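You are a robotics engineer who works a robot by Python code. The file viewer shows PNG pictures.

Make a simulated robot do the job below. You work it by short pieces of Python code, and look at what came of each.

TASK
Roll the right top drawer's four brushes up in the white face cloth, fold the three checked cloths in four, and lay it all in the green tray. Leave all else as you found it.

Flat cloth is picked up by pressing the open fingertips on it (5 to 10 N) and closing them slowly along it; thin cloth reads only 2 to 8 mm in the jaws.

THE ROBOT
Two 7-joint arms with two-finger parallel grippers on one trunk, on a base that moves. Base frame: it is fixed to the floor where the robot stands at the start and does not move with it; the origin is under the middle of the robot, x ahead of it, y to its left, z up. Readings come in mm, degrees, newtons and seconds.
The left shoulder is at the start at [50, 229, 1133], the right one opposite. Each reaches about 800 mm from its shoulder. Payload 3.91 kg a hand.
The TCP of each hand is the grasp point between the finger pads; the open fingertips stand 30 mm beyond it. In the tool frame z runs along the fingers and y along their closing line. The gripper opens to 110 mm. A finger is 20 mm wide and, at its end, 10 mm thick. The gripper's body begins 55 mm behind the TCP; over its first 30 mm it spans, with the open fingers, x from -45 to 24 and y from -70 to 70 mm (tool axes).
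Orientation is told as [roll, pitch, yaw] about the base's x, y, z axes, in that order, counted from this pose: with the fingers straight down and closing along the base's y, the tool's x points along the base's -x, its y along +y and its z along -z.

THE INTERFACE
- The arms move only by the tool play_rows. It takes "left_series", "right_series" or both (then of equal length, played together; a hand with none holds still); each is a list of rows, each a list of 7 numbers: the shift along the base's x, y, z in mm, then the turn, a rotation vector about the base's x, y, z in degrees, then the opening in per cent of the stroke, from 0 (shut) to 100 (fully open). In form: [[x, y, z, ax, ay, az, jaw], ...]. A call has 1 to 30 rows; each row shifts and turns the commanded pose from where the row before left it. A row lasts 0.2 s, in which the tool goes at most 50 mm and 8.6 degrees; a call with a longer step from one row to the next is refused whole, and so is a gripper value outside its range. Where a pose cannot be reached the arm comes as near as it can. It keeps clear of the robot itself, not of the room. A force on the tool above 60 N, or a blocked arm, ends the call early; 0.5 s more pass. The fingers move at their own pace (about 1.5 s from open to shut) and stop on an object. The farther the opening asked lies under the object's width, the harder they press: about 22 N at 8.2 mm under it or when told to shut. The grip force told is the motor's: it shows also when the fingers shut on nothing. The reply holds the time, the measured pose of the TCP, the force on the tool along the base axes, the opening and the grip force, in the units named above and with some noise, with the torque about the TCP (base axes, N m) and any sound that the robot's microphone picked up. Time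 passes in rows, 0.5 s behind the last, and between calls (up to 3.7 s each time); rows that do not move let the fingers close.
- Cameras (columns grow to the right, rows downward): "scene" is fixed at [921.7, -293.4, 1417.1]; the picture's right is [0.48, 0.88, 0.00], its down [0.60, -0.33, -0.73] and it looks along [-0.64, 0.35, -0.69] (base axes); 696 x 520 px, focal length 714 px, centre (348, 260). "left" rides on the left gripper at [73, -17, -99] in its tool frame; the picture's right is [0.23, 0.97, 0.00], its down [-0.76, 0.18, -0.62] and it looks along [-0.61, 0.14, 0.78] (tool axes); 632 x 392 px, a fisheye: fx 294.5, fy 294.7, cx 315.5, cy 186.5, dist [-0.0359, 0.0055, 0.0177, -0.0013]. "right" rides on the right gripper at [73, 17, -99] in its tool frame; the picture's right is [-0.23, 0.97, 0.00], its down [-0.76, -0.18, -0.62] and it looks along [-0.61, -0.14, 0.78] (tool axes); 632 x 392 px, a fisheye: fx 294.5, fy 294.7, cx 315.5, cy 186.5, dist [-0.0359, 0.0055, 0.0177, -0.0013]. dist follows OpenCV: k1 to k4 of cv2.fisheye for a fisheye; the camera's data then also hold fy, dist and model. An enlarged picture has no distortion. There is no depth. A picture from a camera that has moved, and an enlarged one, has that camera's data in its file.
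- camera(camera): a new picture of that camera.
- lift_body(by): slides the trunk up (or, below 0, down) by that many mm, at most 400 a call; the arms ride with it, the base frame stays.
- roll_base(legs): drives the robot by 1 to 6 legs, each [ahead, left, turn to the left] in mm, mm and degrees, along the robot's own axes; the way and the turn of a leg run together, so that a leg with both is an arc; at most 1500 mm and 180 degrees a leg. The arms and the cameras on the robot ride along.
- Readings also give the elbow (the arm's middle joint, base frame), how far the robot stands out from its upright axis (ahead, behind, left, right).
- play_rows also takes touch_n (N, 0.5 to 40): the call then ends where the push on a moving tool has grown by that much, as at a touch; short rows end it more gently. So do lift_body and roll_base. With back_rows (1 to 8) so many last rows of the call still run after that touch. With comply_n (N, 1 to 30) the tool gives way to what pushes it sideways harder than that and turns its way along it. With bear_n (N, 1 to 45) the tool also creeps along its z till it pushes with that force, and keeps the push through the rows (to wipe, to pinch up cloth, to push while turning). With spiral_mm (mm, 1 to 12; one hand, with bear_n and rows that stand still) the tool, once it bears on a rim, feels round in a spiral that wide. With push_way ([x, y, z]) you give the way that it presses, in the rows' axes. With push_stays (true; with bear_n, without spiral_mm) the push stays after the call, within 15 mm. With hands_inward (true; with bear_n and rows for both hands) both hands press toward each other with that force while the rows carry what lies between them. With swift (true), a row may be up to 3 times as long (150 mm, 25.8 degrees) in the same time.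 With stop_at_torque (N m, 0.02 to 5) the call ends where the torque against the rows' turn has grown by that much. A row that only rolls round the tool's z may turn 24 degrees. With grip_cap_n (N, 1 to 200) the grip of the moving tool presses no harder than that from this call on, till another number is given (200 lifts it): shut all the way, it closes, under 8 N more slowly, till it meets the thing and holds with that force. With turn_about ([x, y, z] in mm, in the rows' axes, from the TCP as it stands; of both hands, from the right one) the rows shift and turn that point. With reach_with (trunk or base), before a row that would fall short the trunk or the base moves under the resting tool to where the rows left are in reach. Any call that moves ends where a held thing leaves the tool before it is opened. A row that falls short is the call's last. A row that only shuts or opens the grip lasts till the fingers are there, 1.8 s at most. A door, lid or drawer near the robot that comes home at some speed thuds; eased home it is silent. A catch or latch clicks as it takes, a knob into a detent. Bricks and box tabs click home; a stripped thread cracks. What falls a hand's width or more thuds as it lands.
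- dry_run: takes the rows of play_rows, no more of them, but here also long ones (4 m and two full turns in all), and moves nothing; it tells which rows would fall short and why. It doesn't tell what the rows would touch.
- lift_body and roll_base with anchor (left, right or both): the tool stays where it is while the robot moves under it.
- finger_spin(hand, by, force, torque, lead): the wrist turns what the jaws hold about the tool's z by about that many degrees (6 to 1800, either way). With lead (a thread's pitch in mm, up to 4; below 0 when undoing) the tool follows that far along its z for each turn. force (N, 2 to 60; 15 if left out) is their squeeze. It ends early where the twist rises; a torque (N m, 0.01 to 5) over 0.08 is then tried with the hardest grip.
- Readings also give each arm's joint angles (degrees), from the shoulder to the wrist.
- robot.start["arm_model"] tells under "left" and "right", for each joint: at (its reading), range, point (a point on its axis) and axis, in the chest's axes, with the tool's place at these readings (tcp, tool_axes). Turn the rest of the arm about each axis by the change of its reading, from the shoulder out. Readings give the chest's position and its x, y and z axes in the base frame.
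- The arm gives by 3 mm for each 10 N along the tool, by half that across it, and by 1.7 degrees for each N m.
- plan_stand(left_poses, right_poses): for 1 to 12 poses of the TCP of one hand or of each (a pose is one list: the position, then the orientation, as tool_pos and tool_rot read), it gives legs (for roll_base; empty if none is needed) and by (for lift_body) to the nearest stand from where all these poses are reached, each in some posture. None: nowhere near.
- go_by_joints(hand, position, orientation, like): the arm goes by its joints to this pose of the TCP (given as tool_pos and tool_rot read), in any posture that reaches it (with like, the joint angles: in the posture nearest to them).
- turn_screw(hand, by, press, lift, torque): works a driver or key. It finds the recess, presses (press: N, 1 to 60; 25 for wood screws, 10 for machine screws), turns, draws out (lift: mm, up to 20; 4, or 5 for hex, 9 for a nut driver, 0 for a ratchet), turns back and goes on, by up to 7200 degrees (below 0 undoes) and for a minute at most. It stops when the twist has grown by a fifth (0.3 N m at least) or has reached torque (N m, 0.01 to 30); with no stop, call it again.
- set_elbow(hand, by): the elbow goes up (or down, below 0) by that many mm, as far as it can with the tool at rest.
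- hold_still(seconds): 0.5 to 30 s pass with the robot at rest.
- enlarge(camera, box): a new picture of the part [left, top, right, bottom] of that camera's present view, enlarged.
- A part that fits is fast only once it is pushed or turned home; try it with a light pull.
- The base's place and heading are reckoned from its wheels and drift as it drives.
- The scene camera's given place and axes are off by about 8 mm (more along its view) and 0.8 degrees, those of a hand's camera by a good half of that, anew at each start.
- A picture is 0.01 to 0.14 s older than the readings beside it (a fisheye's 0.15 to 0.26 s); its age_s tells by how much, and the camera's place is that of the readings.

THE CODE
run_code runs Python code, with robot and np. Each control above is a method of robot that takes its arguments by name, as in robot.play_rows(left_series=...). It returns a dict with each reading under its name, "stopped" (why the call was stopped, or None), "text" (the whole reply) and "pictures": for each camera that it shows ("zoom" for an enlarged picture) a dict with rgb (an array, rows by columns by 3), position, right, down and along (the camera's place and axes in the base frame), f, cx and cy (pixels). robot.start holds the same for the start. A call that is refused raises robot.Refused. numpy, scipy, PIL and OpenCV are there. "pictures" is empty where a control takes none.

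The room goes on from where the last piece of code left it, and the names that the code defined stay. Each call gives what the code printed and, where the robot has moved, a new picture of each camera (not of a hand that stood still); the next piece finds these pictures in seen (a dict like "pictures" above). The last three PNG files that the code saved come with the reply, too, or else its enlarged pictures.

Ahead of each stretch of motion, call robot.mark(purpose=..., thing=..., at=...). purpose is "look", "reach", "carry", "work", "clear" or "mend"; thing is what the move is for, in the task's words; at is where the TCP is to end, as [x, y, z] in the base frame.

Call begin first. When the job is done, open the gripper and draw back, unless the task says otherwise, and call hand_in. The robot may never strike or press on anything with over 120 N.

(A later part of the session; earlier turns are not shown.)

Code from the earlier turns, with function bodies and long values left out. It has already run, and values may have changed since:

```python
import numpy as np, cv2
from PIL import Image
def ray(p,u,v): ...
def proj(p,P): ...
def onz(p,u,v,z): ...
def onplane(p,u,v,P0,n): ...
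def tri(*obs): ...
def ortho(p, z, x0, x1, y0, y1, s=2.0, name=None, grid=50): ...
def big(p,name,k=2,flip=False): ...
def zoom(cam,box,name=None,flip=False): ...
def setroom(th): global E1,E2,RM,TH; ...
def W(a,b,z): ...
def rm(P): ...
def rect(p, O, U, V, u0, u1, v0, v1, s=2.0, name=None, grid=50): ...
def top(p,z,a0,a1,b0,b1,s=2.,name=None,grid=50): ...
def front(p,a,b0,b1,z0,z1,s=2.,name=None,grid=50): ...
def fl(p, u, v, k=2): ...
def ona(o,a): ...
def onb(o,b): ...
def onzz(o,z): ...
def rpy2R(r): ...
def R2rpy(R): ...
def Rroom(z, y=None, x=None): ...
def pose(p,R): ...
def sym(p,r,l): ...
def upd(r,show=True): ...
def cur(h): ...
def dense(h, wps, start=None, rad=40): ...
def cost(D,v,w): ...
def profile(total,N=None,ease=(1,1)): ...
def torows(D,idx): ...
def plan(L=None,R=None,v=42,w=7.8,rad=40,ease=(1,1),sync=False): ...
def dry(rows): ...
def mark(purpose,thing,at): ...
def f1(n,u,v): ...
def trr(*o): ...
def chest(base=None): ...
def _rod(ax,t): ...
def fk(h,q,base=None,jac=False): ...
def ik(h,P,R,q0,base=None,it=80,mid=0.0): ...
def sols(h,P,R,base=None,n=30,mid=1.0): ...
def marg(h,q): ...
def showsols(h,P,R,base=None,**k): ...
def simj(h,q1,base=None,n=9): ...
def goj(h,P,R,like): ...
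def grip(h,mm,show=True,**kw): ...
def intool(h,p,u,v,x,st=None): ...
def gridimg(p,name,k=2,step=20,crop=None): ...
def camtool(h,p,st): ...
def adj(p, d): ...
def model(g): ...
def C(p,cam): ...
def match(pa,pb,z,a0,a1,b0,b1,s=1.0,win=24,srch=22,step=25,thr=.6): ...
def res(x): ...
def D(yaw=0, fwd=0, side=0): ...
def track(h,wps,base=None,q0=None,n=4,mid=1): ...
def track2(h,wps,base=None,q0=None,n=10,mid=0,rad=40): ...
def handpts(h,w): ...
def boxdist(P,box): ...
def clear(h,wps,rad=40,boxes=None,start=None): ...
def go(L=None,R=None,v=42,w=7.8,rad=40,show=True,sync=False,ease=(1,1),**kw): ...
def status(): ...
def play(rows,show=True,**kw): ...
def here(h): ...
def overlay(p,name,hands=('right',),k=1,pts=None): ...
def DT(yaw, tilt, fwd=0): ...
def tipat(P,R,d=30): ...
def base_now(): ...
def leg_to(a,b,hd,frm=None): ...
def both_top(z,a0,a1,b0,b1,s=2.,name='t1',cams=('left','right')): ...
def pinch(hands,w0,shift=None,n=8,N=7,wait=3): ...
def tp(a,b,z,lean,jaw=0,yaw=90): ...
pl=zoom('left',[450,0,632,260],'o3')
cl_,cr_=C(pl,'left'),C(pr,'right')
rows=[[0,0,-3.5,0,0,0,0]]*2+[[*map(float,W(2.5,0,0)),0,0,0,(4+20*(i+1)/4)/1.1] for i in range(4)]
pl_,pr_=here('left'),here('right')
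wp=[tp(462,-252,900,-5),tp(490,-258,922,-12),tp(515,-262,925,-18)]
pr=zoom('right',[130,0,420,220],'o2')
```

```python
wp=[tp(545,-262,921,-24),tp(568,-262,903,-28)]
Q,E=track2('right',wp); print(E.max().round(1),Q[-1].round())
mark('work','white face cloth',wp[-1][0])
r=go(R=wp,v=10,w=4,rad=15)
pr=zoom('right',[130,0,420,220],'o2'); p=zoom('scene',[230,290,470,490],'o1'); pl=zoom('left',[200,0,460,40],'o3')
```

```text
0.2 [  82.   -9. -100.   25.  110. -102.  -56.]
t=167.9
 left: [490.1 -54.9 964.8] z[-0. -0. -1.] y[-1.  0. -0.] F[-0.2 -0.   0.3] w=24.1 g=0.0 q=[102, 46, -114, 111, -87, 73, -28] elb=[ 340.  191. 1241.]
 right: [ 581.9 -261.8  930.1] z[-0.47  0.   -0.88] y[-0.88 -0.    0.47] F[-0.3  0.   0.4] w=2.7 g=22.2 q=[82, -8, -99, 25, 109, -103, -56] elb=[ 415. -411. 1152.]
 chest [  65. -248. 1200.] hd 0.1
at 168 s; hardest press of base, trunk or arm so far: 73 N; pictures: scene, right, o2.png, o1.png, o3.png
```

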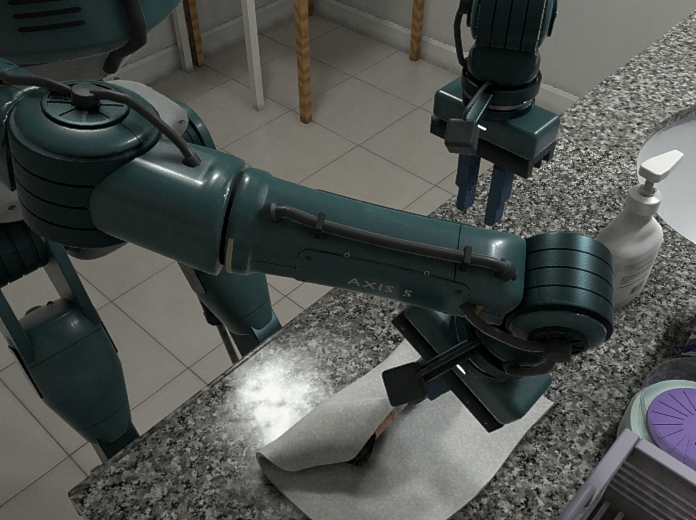

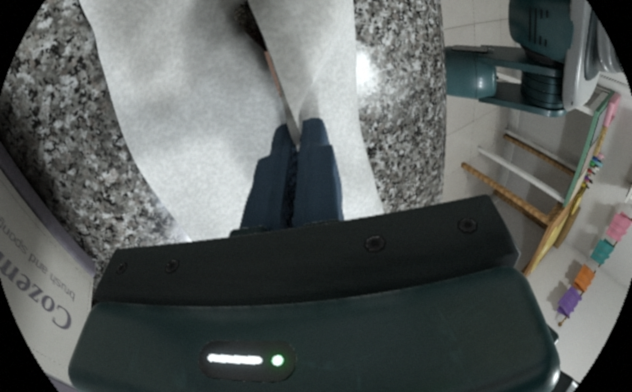

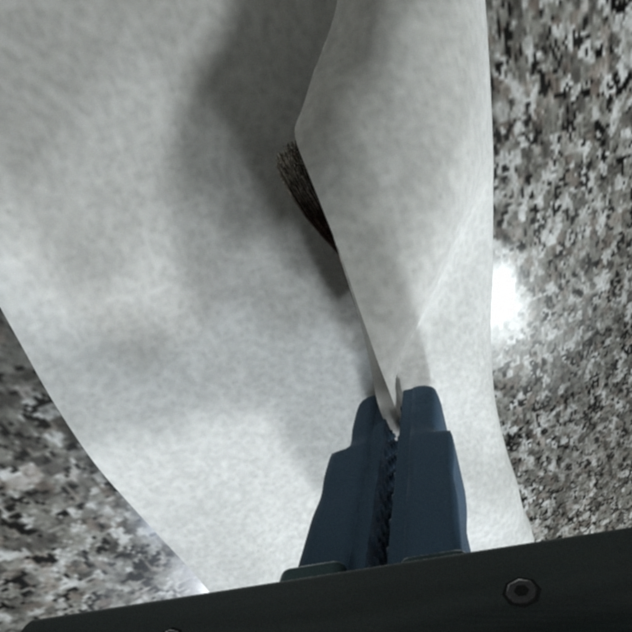

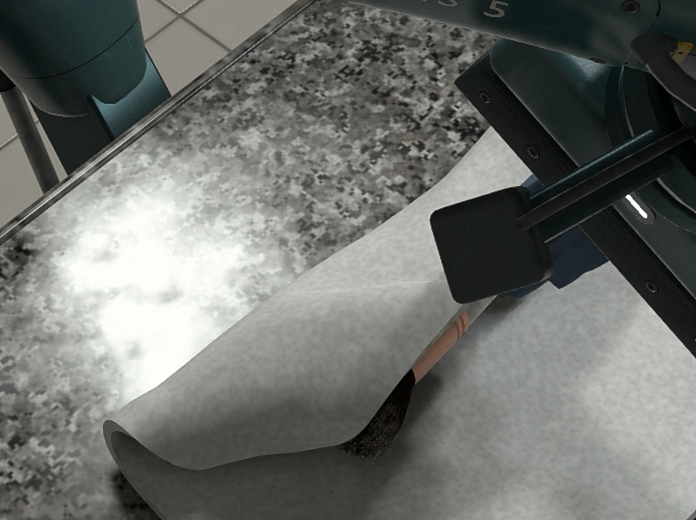

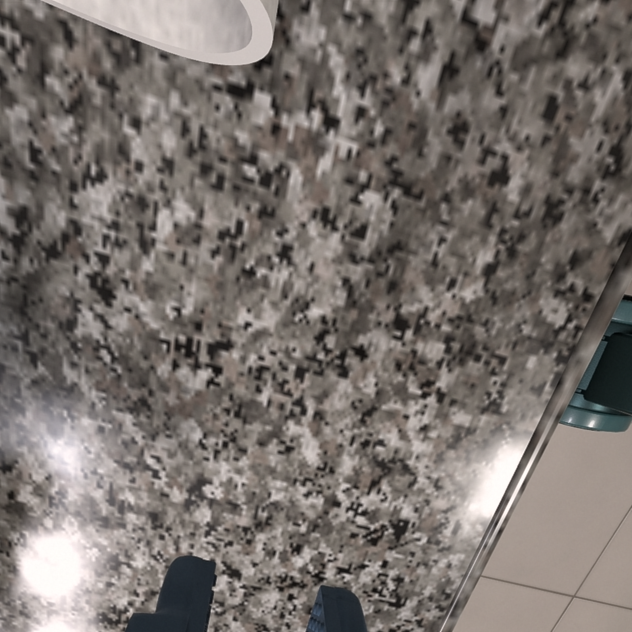

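```python
c=C(pr,'right'); print('fold',[onzz((c,u,v),874) for u,v in((488,30),(494,200),(493,400),(530,530))],'head far',onzz((c,277,160),881),'corner',onzz((c,296,130),895),'far edge',[onzz((c,u,v),862) for u,v in((5,315),(100,480),(200,585))])
c=C(p,'scene'); print('ferrule',onzz((c,440,358),875),'head',onzz((c,395,430),880))
pl=zoom('left',[100,0,500,8],'o3')
top(C(pl,'left'),874,440,660,-330,-110,3,'t1');
```

```text
fold [array([ 502.5, -348.2,  874. ]), array([ 506.6, -306.6,  874. ]), array([ 517.7, -234.8,  874. ]), array([ 506. , -149.7,  874. ])] head far [ 575.4 -332.8  881. ] corner [ 572.1 -337.1  895. ] far edge [array([ 655.8, -316.7,  862. ]), array([ 663.5, -264.2,  862. ]), array([ 659.1, -206.6,  862. ])]
ferrule [ 573.1 -295.4  875. ] head [ 581.9 -328.7  880. ]
at 169 s; hardest press of base, trunk or arm so far: 73 N; pictures: o3.png, t1.png
```

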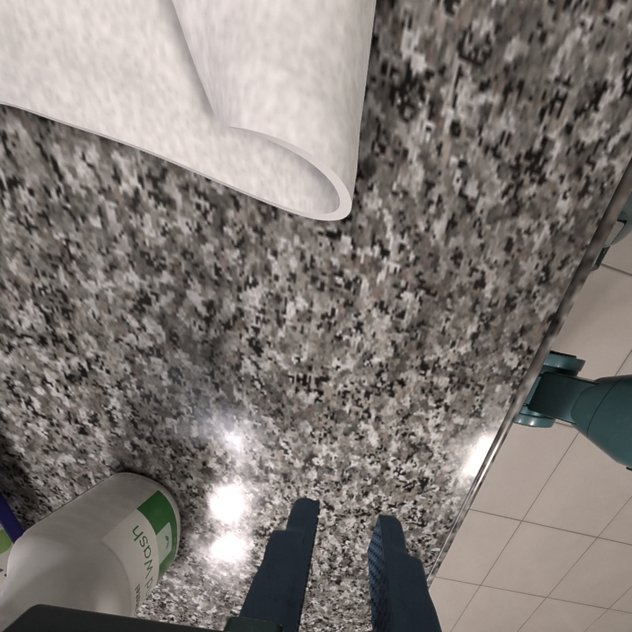

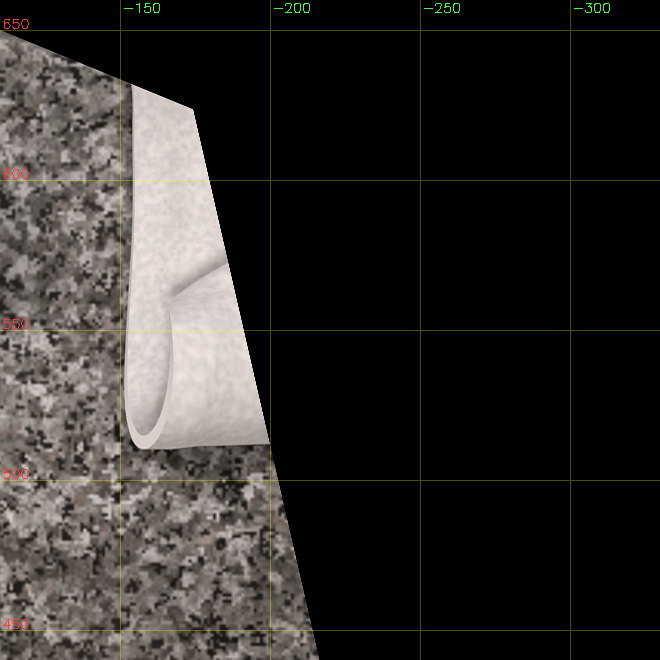

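```python
mark('clear','white face cloth',(600,-300,960))
r=go(R=[tp(575,-262,893,-25)],v=8,show=False)
r=play({'right_series':[[0,0,0,0,0,0,13/1.1]]},show=False)
r=go(R=[tp(592,-266,912,-15,14),tp(605,-300,935,0,20)],v=16,rad=15)
pr=zoom('right',[250,0,560,220],'o2'); p=zoom('scene',[230,290,530,520],'o1'); pl=zoom('left',[100,0,500,8],'o3')
```

```text
t=172.4
 left: [490.1 -54.9 964.7] z[-0. -0. -1.] y[-1.  0.  0.] F[-0.3  0.   0.4] w=24.1 g=0.1 q=[102, 46, -114, 111, -87, 73, -28] elb=[ 340.  191. 1242.]
 right: [ 604.8 -300.2  964.7] z[-0. -0. -1.] y[-1. -0.  0.] F[ 0.   0.  -0.2] w=18.9 g=0.0 q=[92, 14, -102, 70, 96, -80, -35] elb=[ 421. -532. 1207.]
 chest [  65. -248. 1201.] hd 0.1
at 173 s; hardest press of base, trunk or arm so far: 73 N; pictures: scene, right, o2.png, o1.png, o3.png
```

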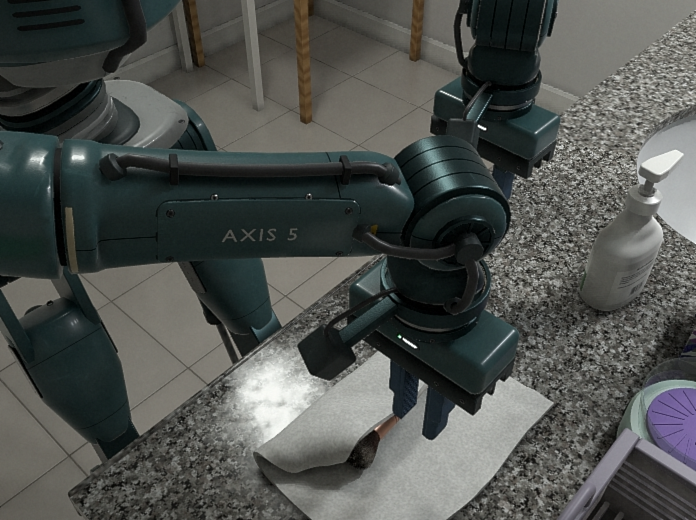

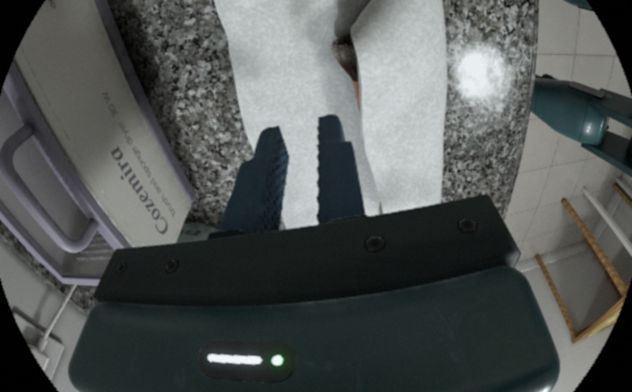

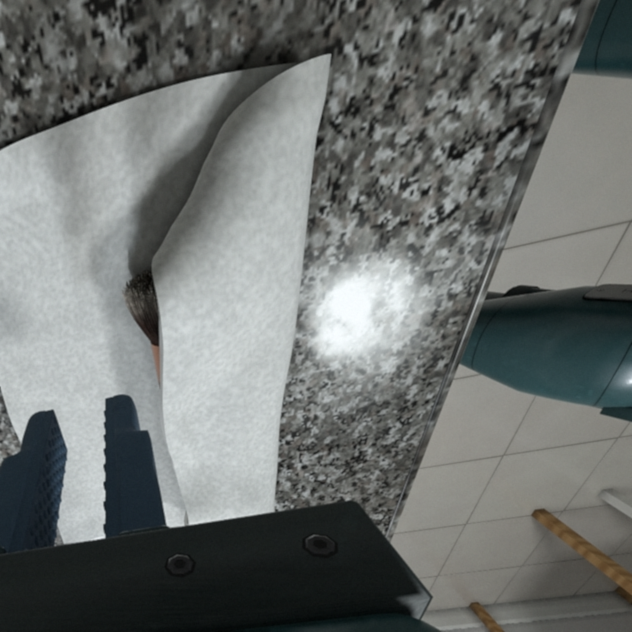

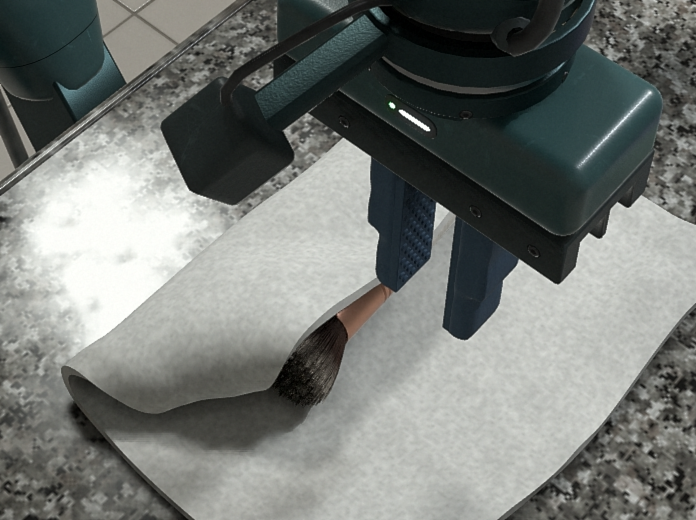

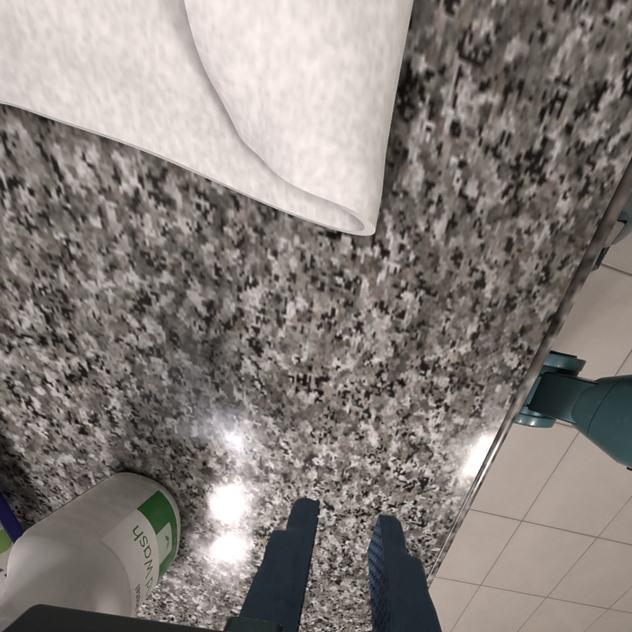

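```python
c=C(pr,'right'); print('fold',[onzz((c,u,v),874) for u,v in((328,60),(300,290),(283,400),(277,500))],'head far',onzz((c,125,290),881))
mark('work','white face cloth with the brushes',(570,-268,918))
r=go(R=[((530,-272,945),D(90),4),((517,-268,935),D(90),4),((517,-268,921),D(90),4)],v=22,rad=12,show=False)
d=W(5,0,0)
rows=[[0,0,0,0,0,0,4/1.1]]*4+[[*map(float,d),0,0,0,4/1.1]]*11
r=play({'right_series':rows},bear_n=3.5)
pr=zoom('right',[160,0,470,220],'o2'); p=zoom('scene',[230,290,530,520],'o1'); pl=zoom('left',[100,0,500,8],'o3')
```

```text
fold [array([ 499.6, -386.9,  874. ]), array([ 501.5, -314.4,  874. ]), array([ 504.9, -259. ,  874. ]), array([ 503.1, -184.3,  874. ])] head far [ 580.4 -333.2  881. ]
t=178.5
 left: [490.1 -54.9 964.9] z[-0. -0. -1.] y[-1.  0. -0.] F[-0.3  0.1  0.5] w=24.1 g=0.2 q=[102, 46, -114, 111, -87, 73, -28] elb=[ 339.  191. 1241.]
 right: [ 571.5 -268.1  908. ] z[ 0.   -0.01 -1.  ] y[-1. -0. -0.] F[-0.2 -0.2  0. ] w=3.2 g=0.0 q=[88, 11, -106, 74, 92, -74, -27] elb=[ 423. -516. 1181.]
 chest [  65. -248. 1200.] hd 0.1
at 179 s; hardest press of base, trunk or arm so far: 73 N; pictures: scene, right, o2.png, o1.png, o3.png
```

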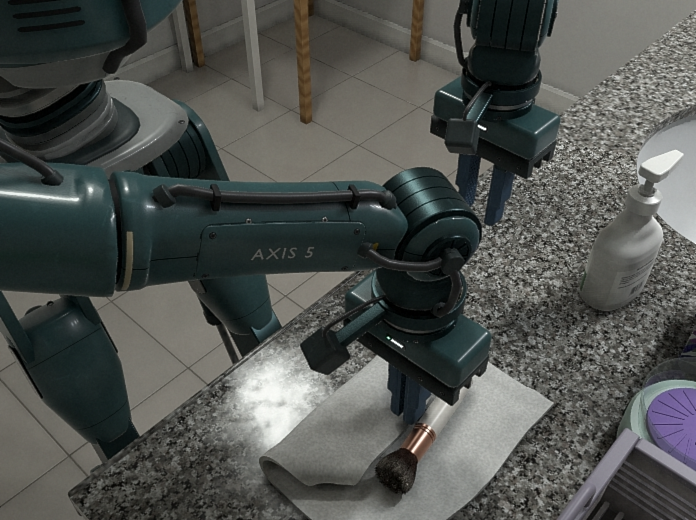

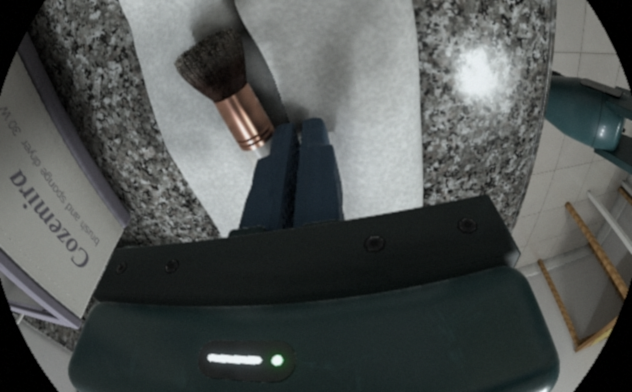

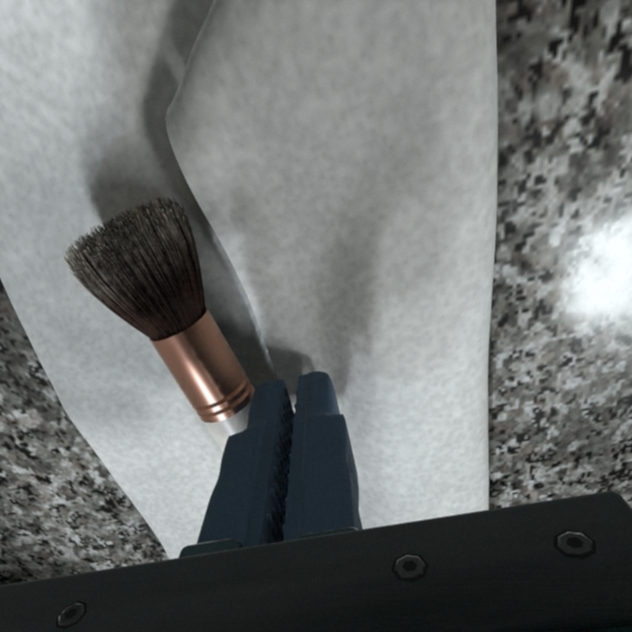

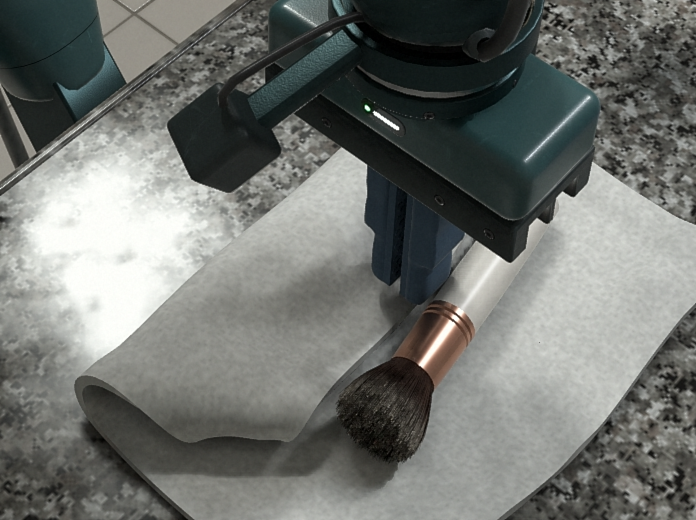

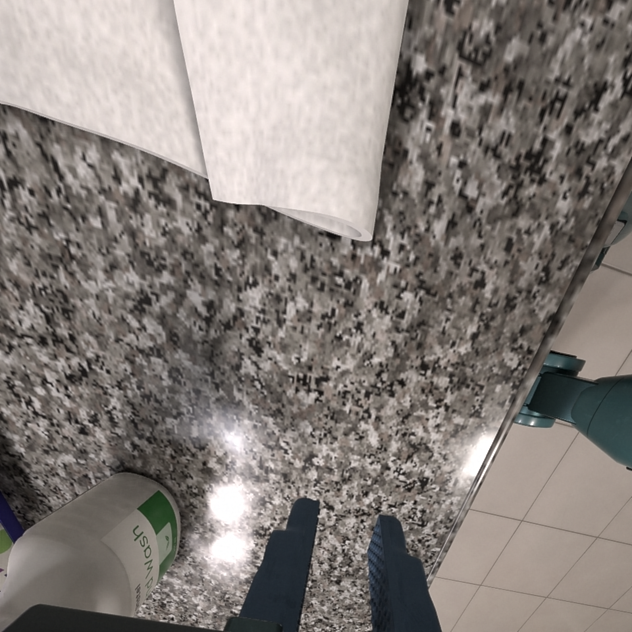

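```python
cR,cS,cLf=C(pr,'right'),C(p,'scene'),C(pl,'left')
print('corner',trr((cR,167,120),(cS,290,440)))
print('ferrule ring',trr((cR,226,405),(cS,445,318)),'head',trr((cR,133,255),(cS,383,420)))
print('edge R',[[onzz((cR,u,v),z) for z in(866,872)] for u,v in((200,205),(235,280),(268,355))])
print('edge S',[[onzz((cS,u,v),z) for z in(866,872)] for u,v in((320,400),(360,355),(400,315))])
print('left corner',[onzz((cLf,213,199),z) for z in(865,875,885)],'left edge',[onzz((cLf,178,20),z) for z in(865,875,885)],'fold',onzz((cLf,400,40),874),onzz((cR,492,300),874))
print('far edge',[onzz((cR,u,v),862) for u,v in((5,295),(70,410),(165,550))])
pw=zoom('left',[40,0,560,4],'o3')
```

```text
corner (array([ 586.7, -348.6,  864.2]), [1.6, 1.6])
ferrule ring (array([ 598. , -271.1,  871.8]), [2.2, 2.2]) head (array([ 608.2, -321.6,  870. ]), [1.2, 1.2])
edge R [[array([ 586. , -327.8,  866. ]), array([ 584.4, -328.3,  872. ])], [array([ 582.9, -306.7,  866. ]), array([ 581.5, -308. ,  872. ])], [array([ 579.8, -281.2,  866. ]), array([ 578.5, -283.5,  872. ])]]
edge S [[array([ 583.6, -330.8,  866. ]), array([ 585.8, -333.5,  872. ])], [array([ 582.2, -305.8,  866. ]), array([ 584.5, -308.7,  872. ])], [array([ 582.2, -281.4,  866. ]), array([ 584.4, -284.6,  872. ])]]
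left corner [array([ 565.2, -149.3,  865. ]), array([ 561.9, -147.9,  875. ]), array([ 558.6, -146.5,  885. ])] left edge [array([ 574.5, -186.1,  865. ]), array([ 570.7, -182.7,  875. ]), array([ 566.9, -179.4,  885. ])] fold [ 502.8 -195.3  874. ] [ 507.8 -286.6  874. ]
far edge [array([ 658.5, -317.5,  862. ]), array([ 661.5, -274.5,  862. ]), array([ 659.3, -193. ,  862. ])]
at 179 s; hardest press of base, trunk or arm so far: 73 N; pictures: o3.png
```

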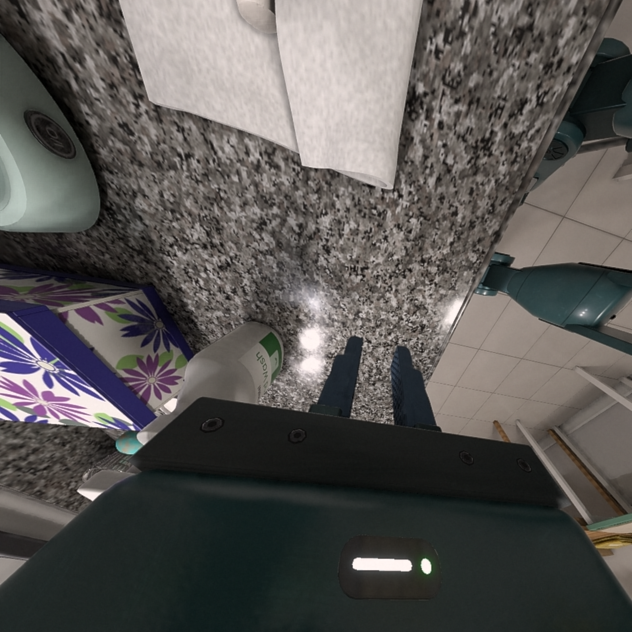

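```python
status()
```

```text
t=178.5
 left: [490.1 -54.9 964.9] z[-0. -0. -1.] y[-1.  0. -0.] F[-0.3  0.1  0.5] w=24.1 g=0.2 q=[102, 46, -114, 111, -87, 73, -28] elb=[ 339.  191. 1241.]
 right: [ 571.5 -268.1  908. ] z[ 0.   -0.01 -1.  ] y[-1. -0. -0.] F[-0.2 -0.2  0. ] w=3.2 g=0.0 q=[88, 11, -106, 74, 92, -74, -27] elb=[ 423. -516. 1181.]
 chest [  65. -248. 1200.] hd 0.1
at 179 s; hardest press of base, trunk or arm so far: 73 N; pictures: none, as the robot has not moved
```

```python
for c in ('scene','left','right'):
    p=robot.camera(camera=c)['pictures'][c]
    Image.fromarray(p['rgb']).resize((p['rgb'].shape[1]*3//2,p['rgb'].shape[0]*3//2),Image.LANCZOS).save(c+'.png')
```

```text
at 179 s; hardest press of base, trunk or arm so far: 73 N; pictures: scene.png, left.png, right.png
```

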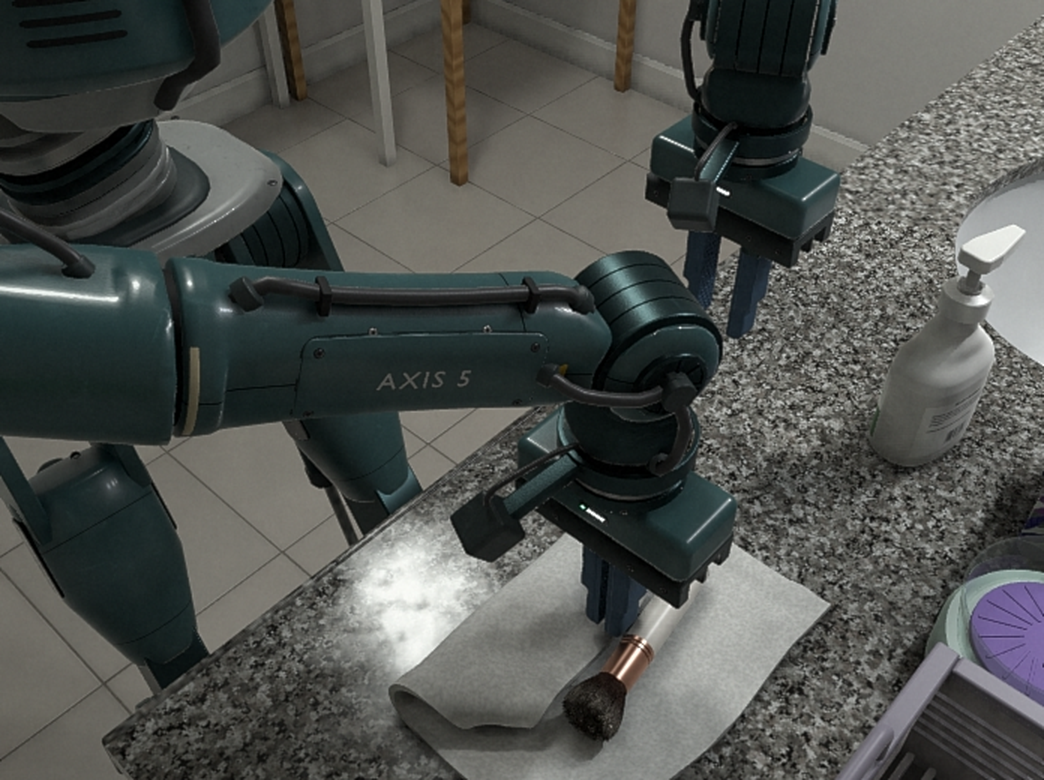

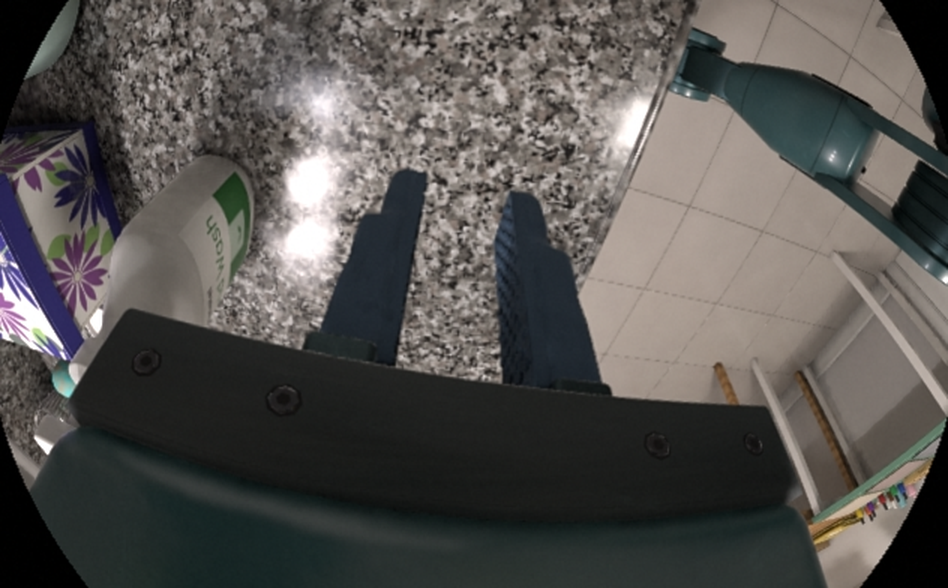

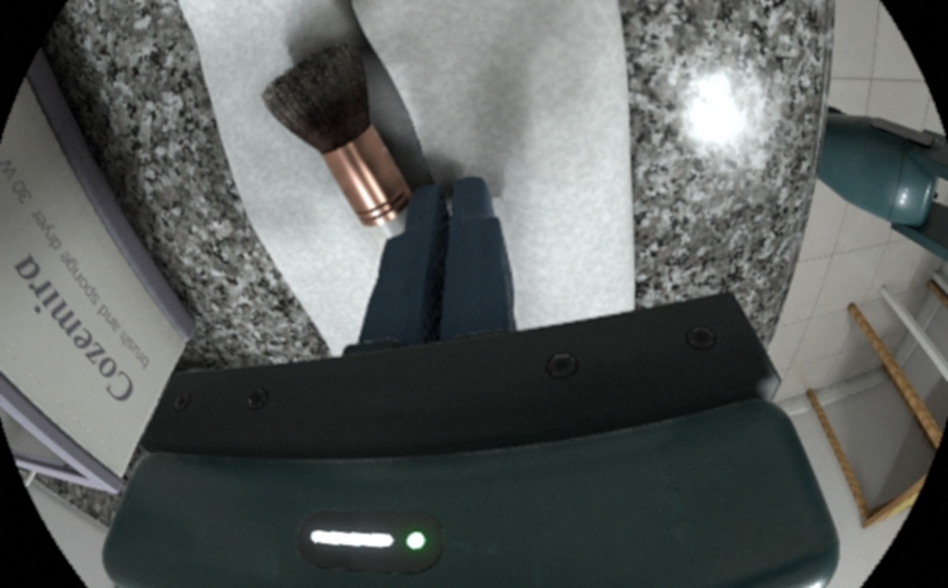

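```python
both_top(865,470,690,-420,-130,3.,'t1',cams=('right',))
both_top(865,470,690,-420,-130,3.,'t2',cams=('scene',))
p=zoom('right',[220,40,380,160],'z1',flip=True)
```

```text
at 179 s; hardest press of base, trunk or arm so far: 73 N; pictures: t1.png, t2.png, z1.png
```

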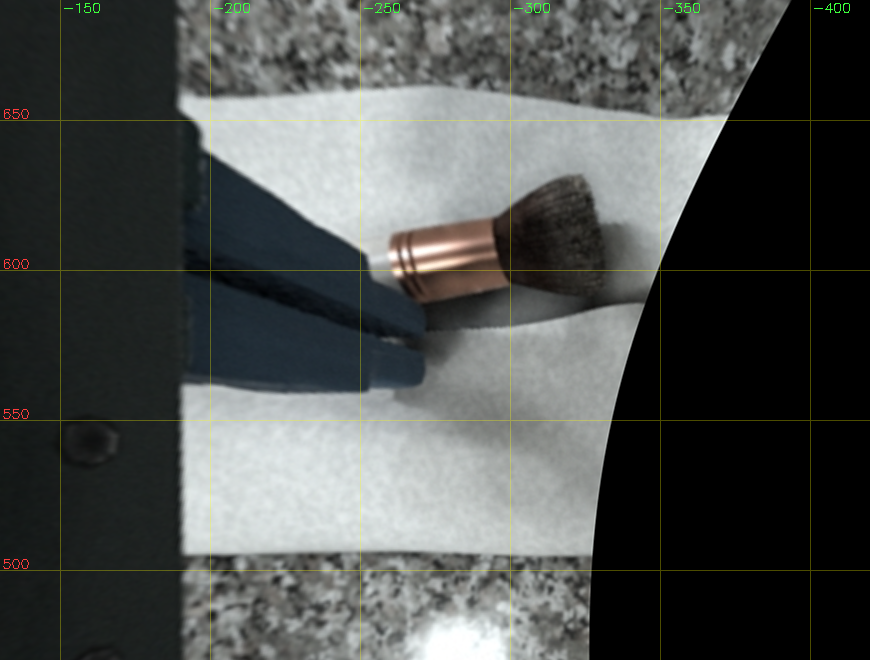

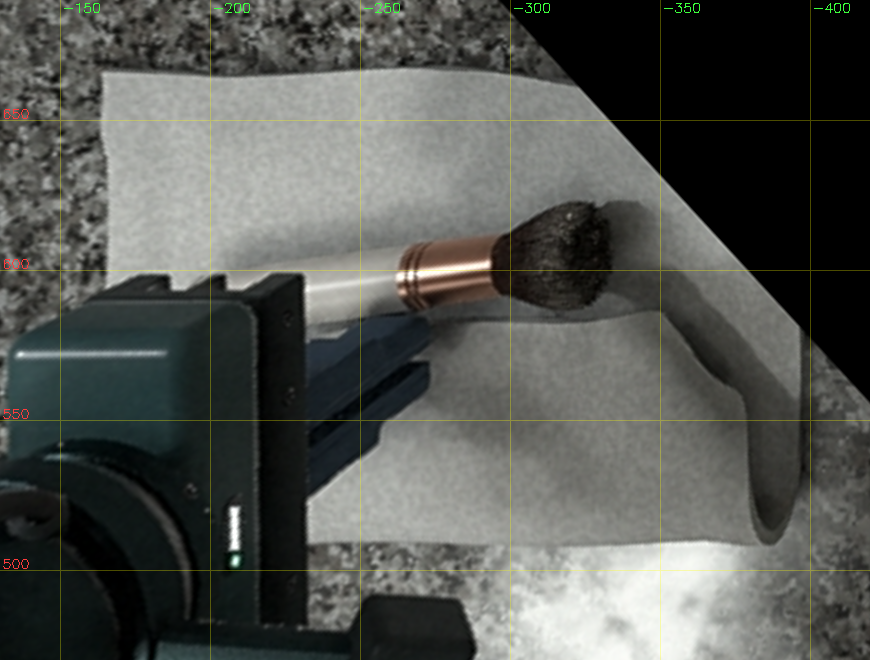

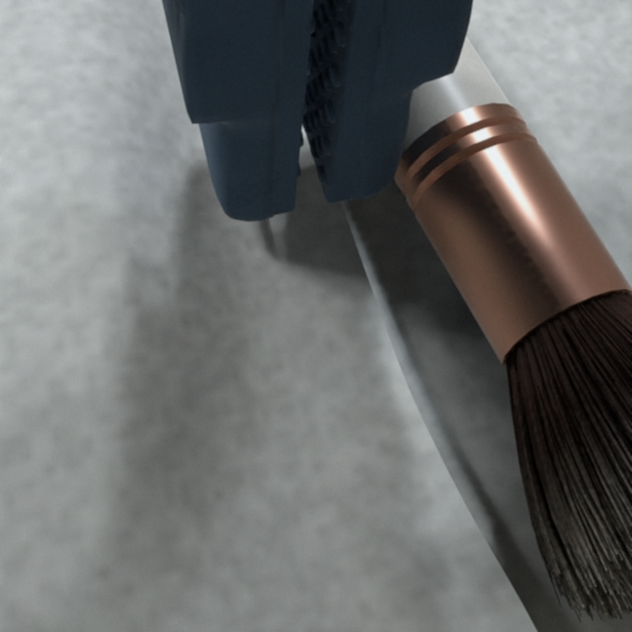

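```python
mark('reach','white face cloth',(560,-268,894))
R0=D(90,-1.5)
go(R=[((572,-268,900),R0,3),((572.5,-268,898),R0,24)],v=10,show=False)
r=play({'right_series':[[0,0,0,0,0,0,24/1.1]]+[[0,0,-1.5,0,0,0,24/1.1]]*3},touch_n=3)
p=zoom('right',[210,40,390,170],'z1',flip=True)
```

```text
t=180.5
 left: [490.  -55.  964.9] z[-0. -0. -1.] y[-1.  0. -0.] F[-0.2 -0.   0.6] w=24.1 g=0.1 q=[102, 46, -114, 111, -87, 73, -28] elb=[ 339.  191. 1241.]
 right: [ 572.3 -268.   895.2] z[-0.02  0.   -1.  ] y[-1.   -0.    0.02] F[ 0.2 -0.3  3.2] w=24.0 g=0.2 q=[86, 10, -106, 71, 92, -74, -29] elb=[ 423. -513. 1171.]
 chest [  65. -248. 1200.] hd 0.1
at 181 s; hardest press of base, trunk or arm so far: 73 N; pictures: scene, right, z1.png
```

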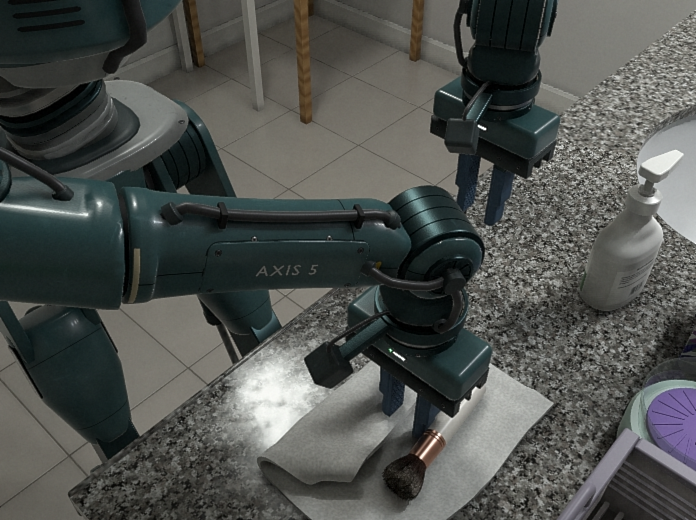

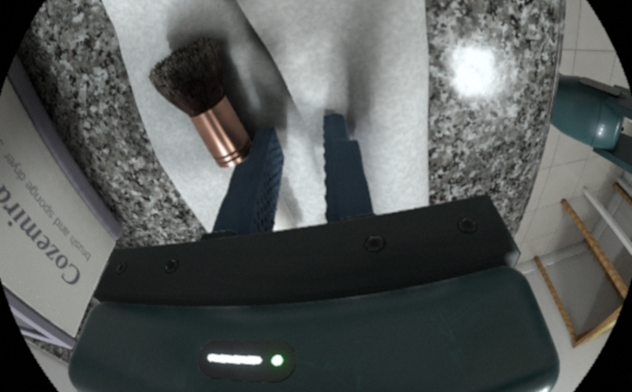

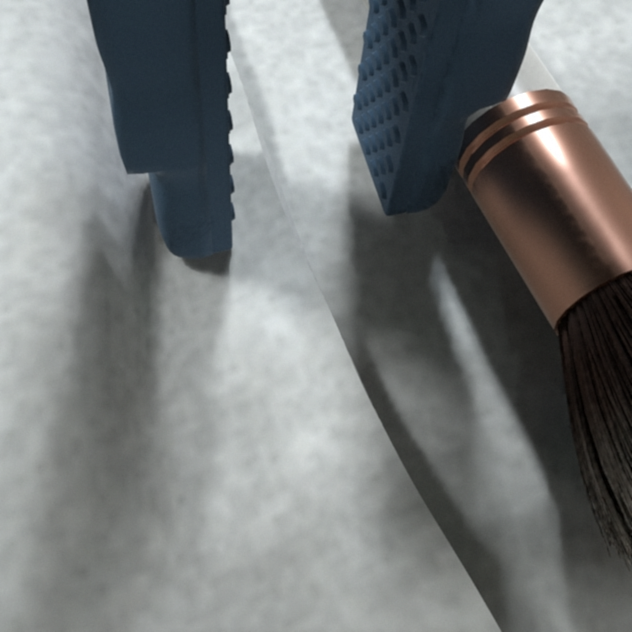

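```python
p=zoom('scene',[350,370,460,470],'z1')
p=zoom('right',[260,80,350,150],'z2',flip=True)
```

```text
at 181 s; hardest press of base, trunk or arm so far: 73 N; pictures: z1.png, z2.png
```

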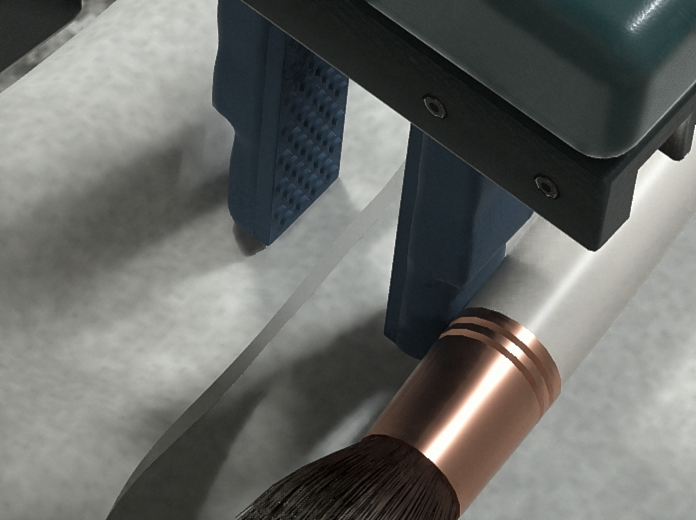

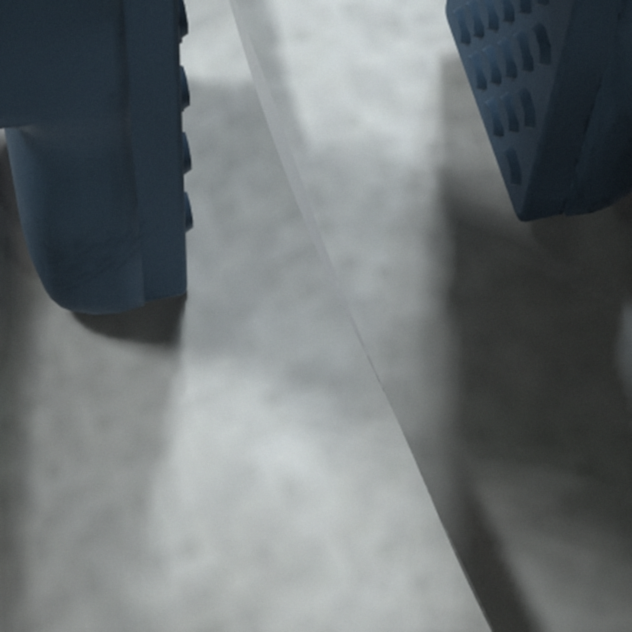

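```python
mark('work','white face cloth',(580,-268,895))
d=RM@np.array([8.,0,0])
r=play({'right_series':[[*map(float,d/4),0,0,0,(24-3.5*(i+1))/1.1] for i in range(4)]},bear_n=3)
p=zoom('right',[230,50,390,170],'z1',flip=True)
```

```text
t=181.8
 left: [489.9 -55.  964.9] z[-0. -0. -1.] y[-1.  0. -0.] F[-0.2  0.1  0.5] w=24.1 g=0.1 q=[102, 46, -114, 111, -87, 73, -28] elb=[ 339.  191. 1241.]
 right: [ 579.9 -268.3  895.2] z[-0.03  0.   -1.  ] y[-1.   -0.    0.03] F[-1.3  0.   3.2] w=10.2 g=0.4 q=[85, 9, -105, 69, 93, -74, -31] elb=[ 423. -507. 1169.]
 chest [  65. -248. 1200.] hd 0.1
at 182 s; hardest press of base, trunk or arm so far: 73 N; pictures: scene, right, z1.png
```

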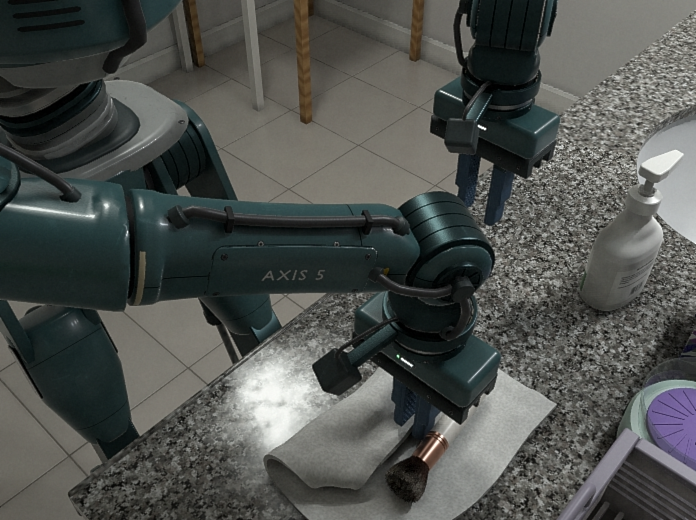

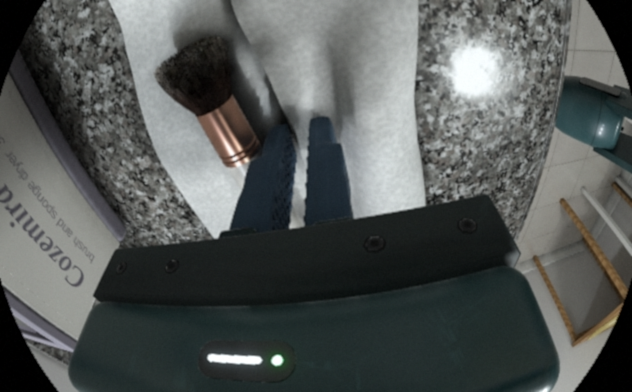

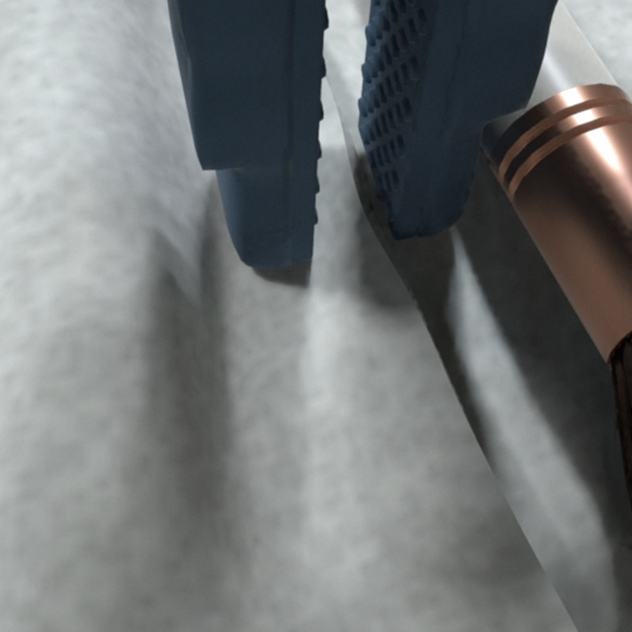

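```python
mark('reach','white face cloth',(573,-268,895))
R1=D(90,-5)
go(R=[((579,-268,914),R1,10),((574.5,-268,916),R1,28),((574.5,-268,900),R1,28)],v=12,rad=6,show=False)
r=play({'right_series':[[0,0,-2,0,0,0,28/1.1]]*4},touch_n=3)
p=zoom('right',[230,50,390,170],'z1',flip=True)
p=zoom('scene',[350,370,460,470],'z2')
```

```text
t=184.5 STOP: stopped in row 3 (right hand): the force on the tool changed by as much as was asked; the commanded pose now lies on the row's line, as far along as the tool got
 left: [490.1 -55.  964.8] z[-0. -0. -1.] y[-1.  0. -0.] F[-0.3  0.1  0.5] w=24.1 g=0.1 q=[102, 46, -114, 111, -87, 73, -28] elb=[ 339.  191. 1241.]
 right: [ 576.5 -267.7  899.5] z[-0.09 -0.   -1.  ] y[-1.    0.    0.09] F[ 0.1 -0.1  0.4] w=28.1 g=0.0 q=[85, 8, -104, 66, 95, -78, -33] elb=[ 423. -503. 1167.]
 chest [  65. -248. 1200.] hd 0.1
at 185 s; hardest press of base, trunk or arm so far: 73 N; pictures: scene, right, z1.png, z2.png
```

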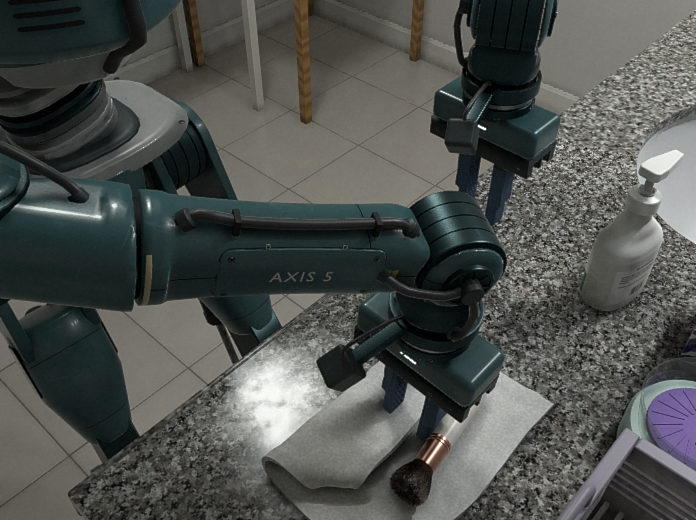

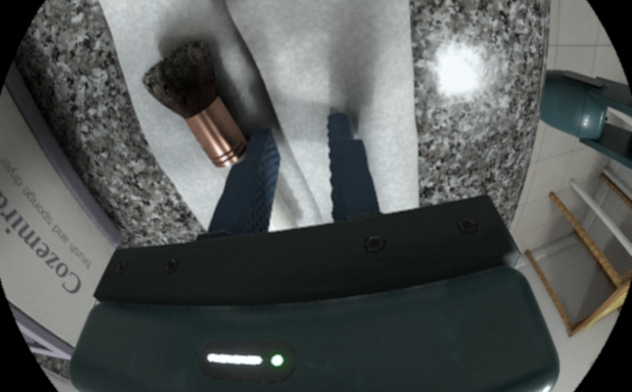

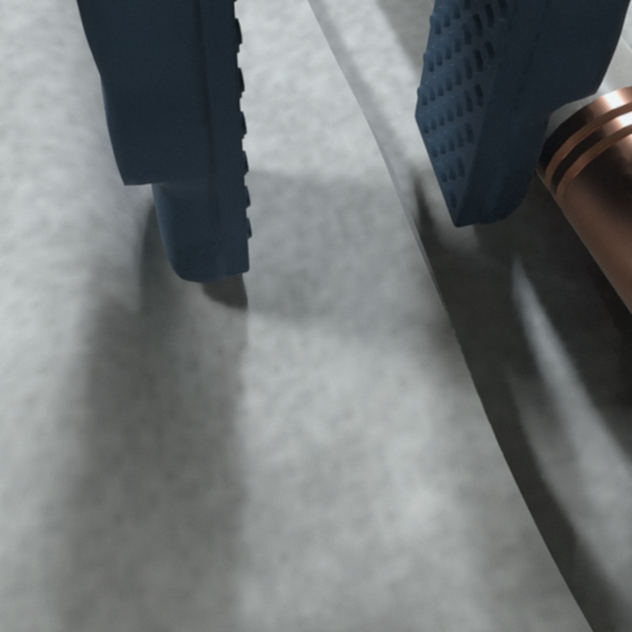

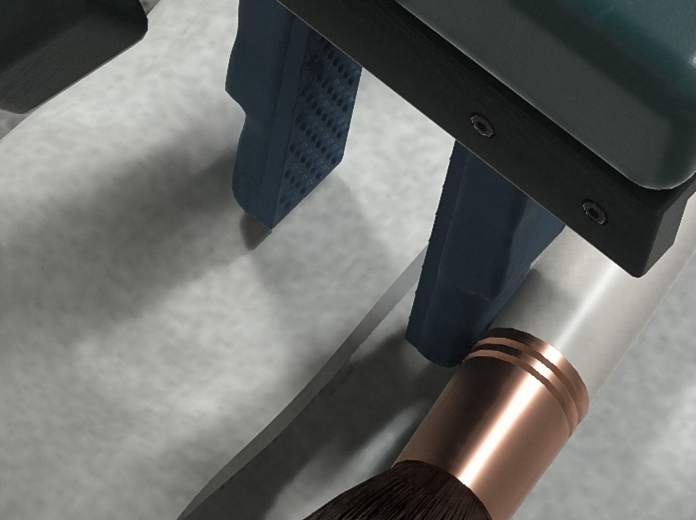

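```python
mark('work','white face cloth',(584,-268,894))
r=play({'right_series':[[0,0,0,0,0,0,28/1.1]]*6},bear_n=5)
p=zoom('right',[230,50,390,170],'z1',flip=True)
p=zoom('scene',[350,370,460,470],'z2')
```

```text
t=186.3
 left: [489.9 -55.  964.9] z[-0. -0. -1.] y[-1.  0. -0.] F[-0.2  0.1  0.5] w=24.1 g=0.0 q=[102, 46, -114, 111, -87, 73, -28] elb=[ 339.  191. 1241.]
 right: [ 575.7 -267.7  894.7] z[-0.09 -0.   -1.  ] y[-1.    0.    0.09] F[ 0.5 -0.6  3.7] w=27.9 g=0.1 q=[84, 8, -104, 66, 95, -77, -33] elb=[ 423. -502. 1164.]
 chest [  65. -248. 1200.] hd 0.1
at 187 s; hardest press of base, trunk or arm so far: 73 N; pictures: scene, right, z1.png, z2.png
```

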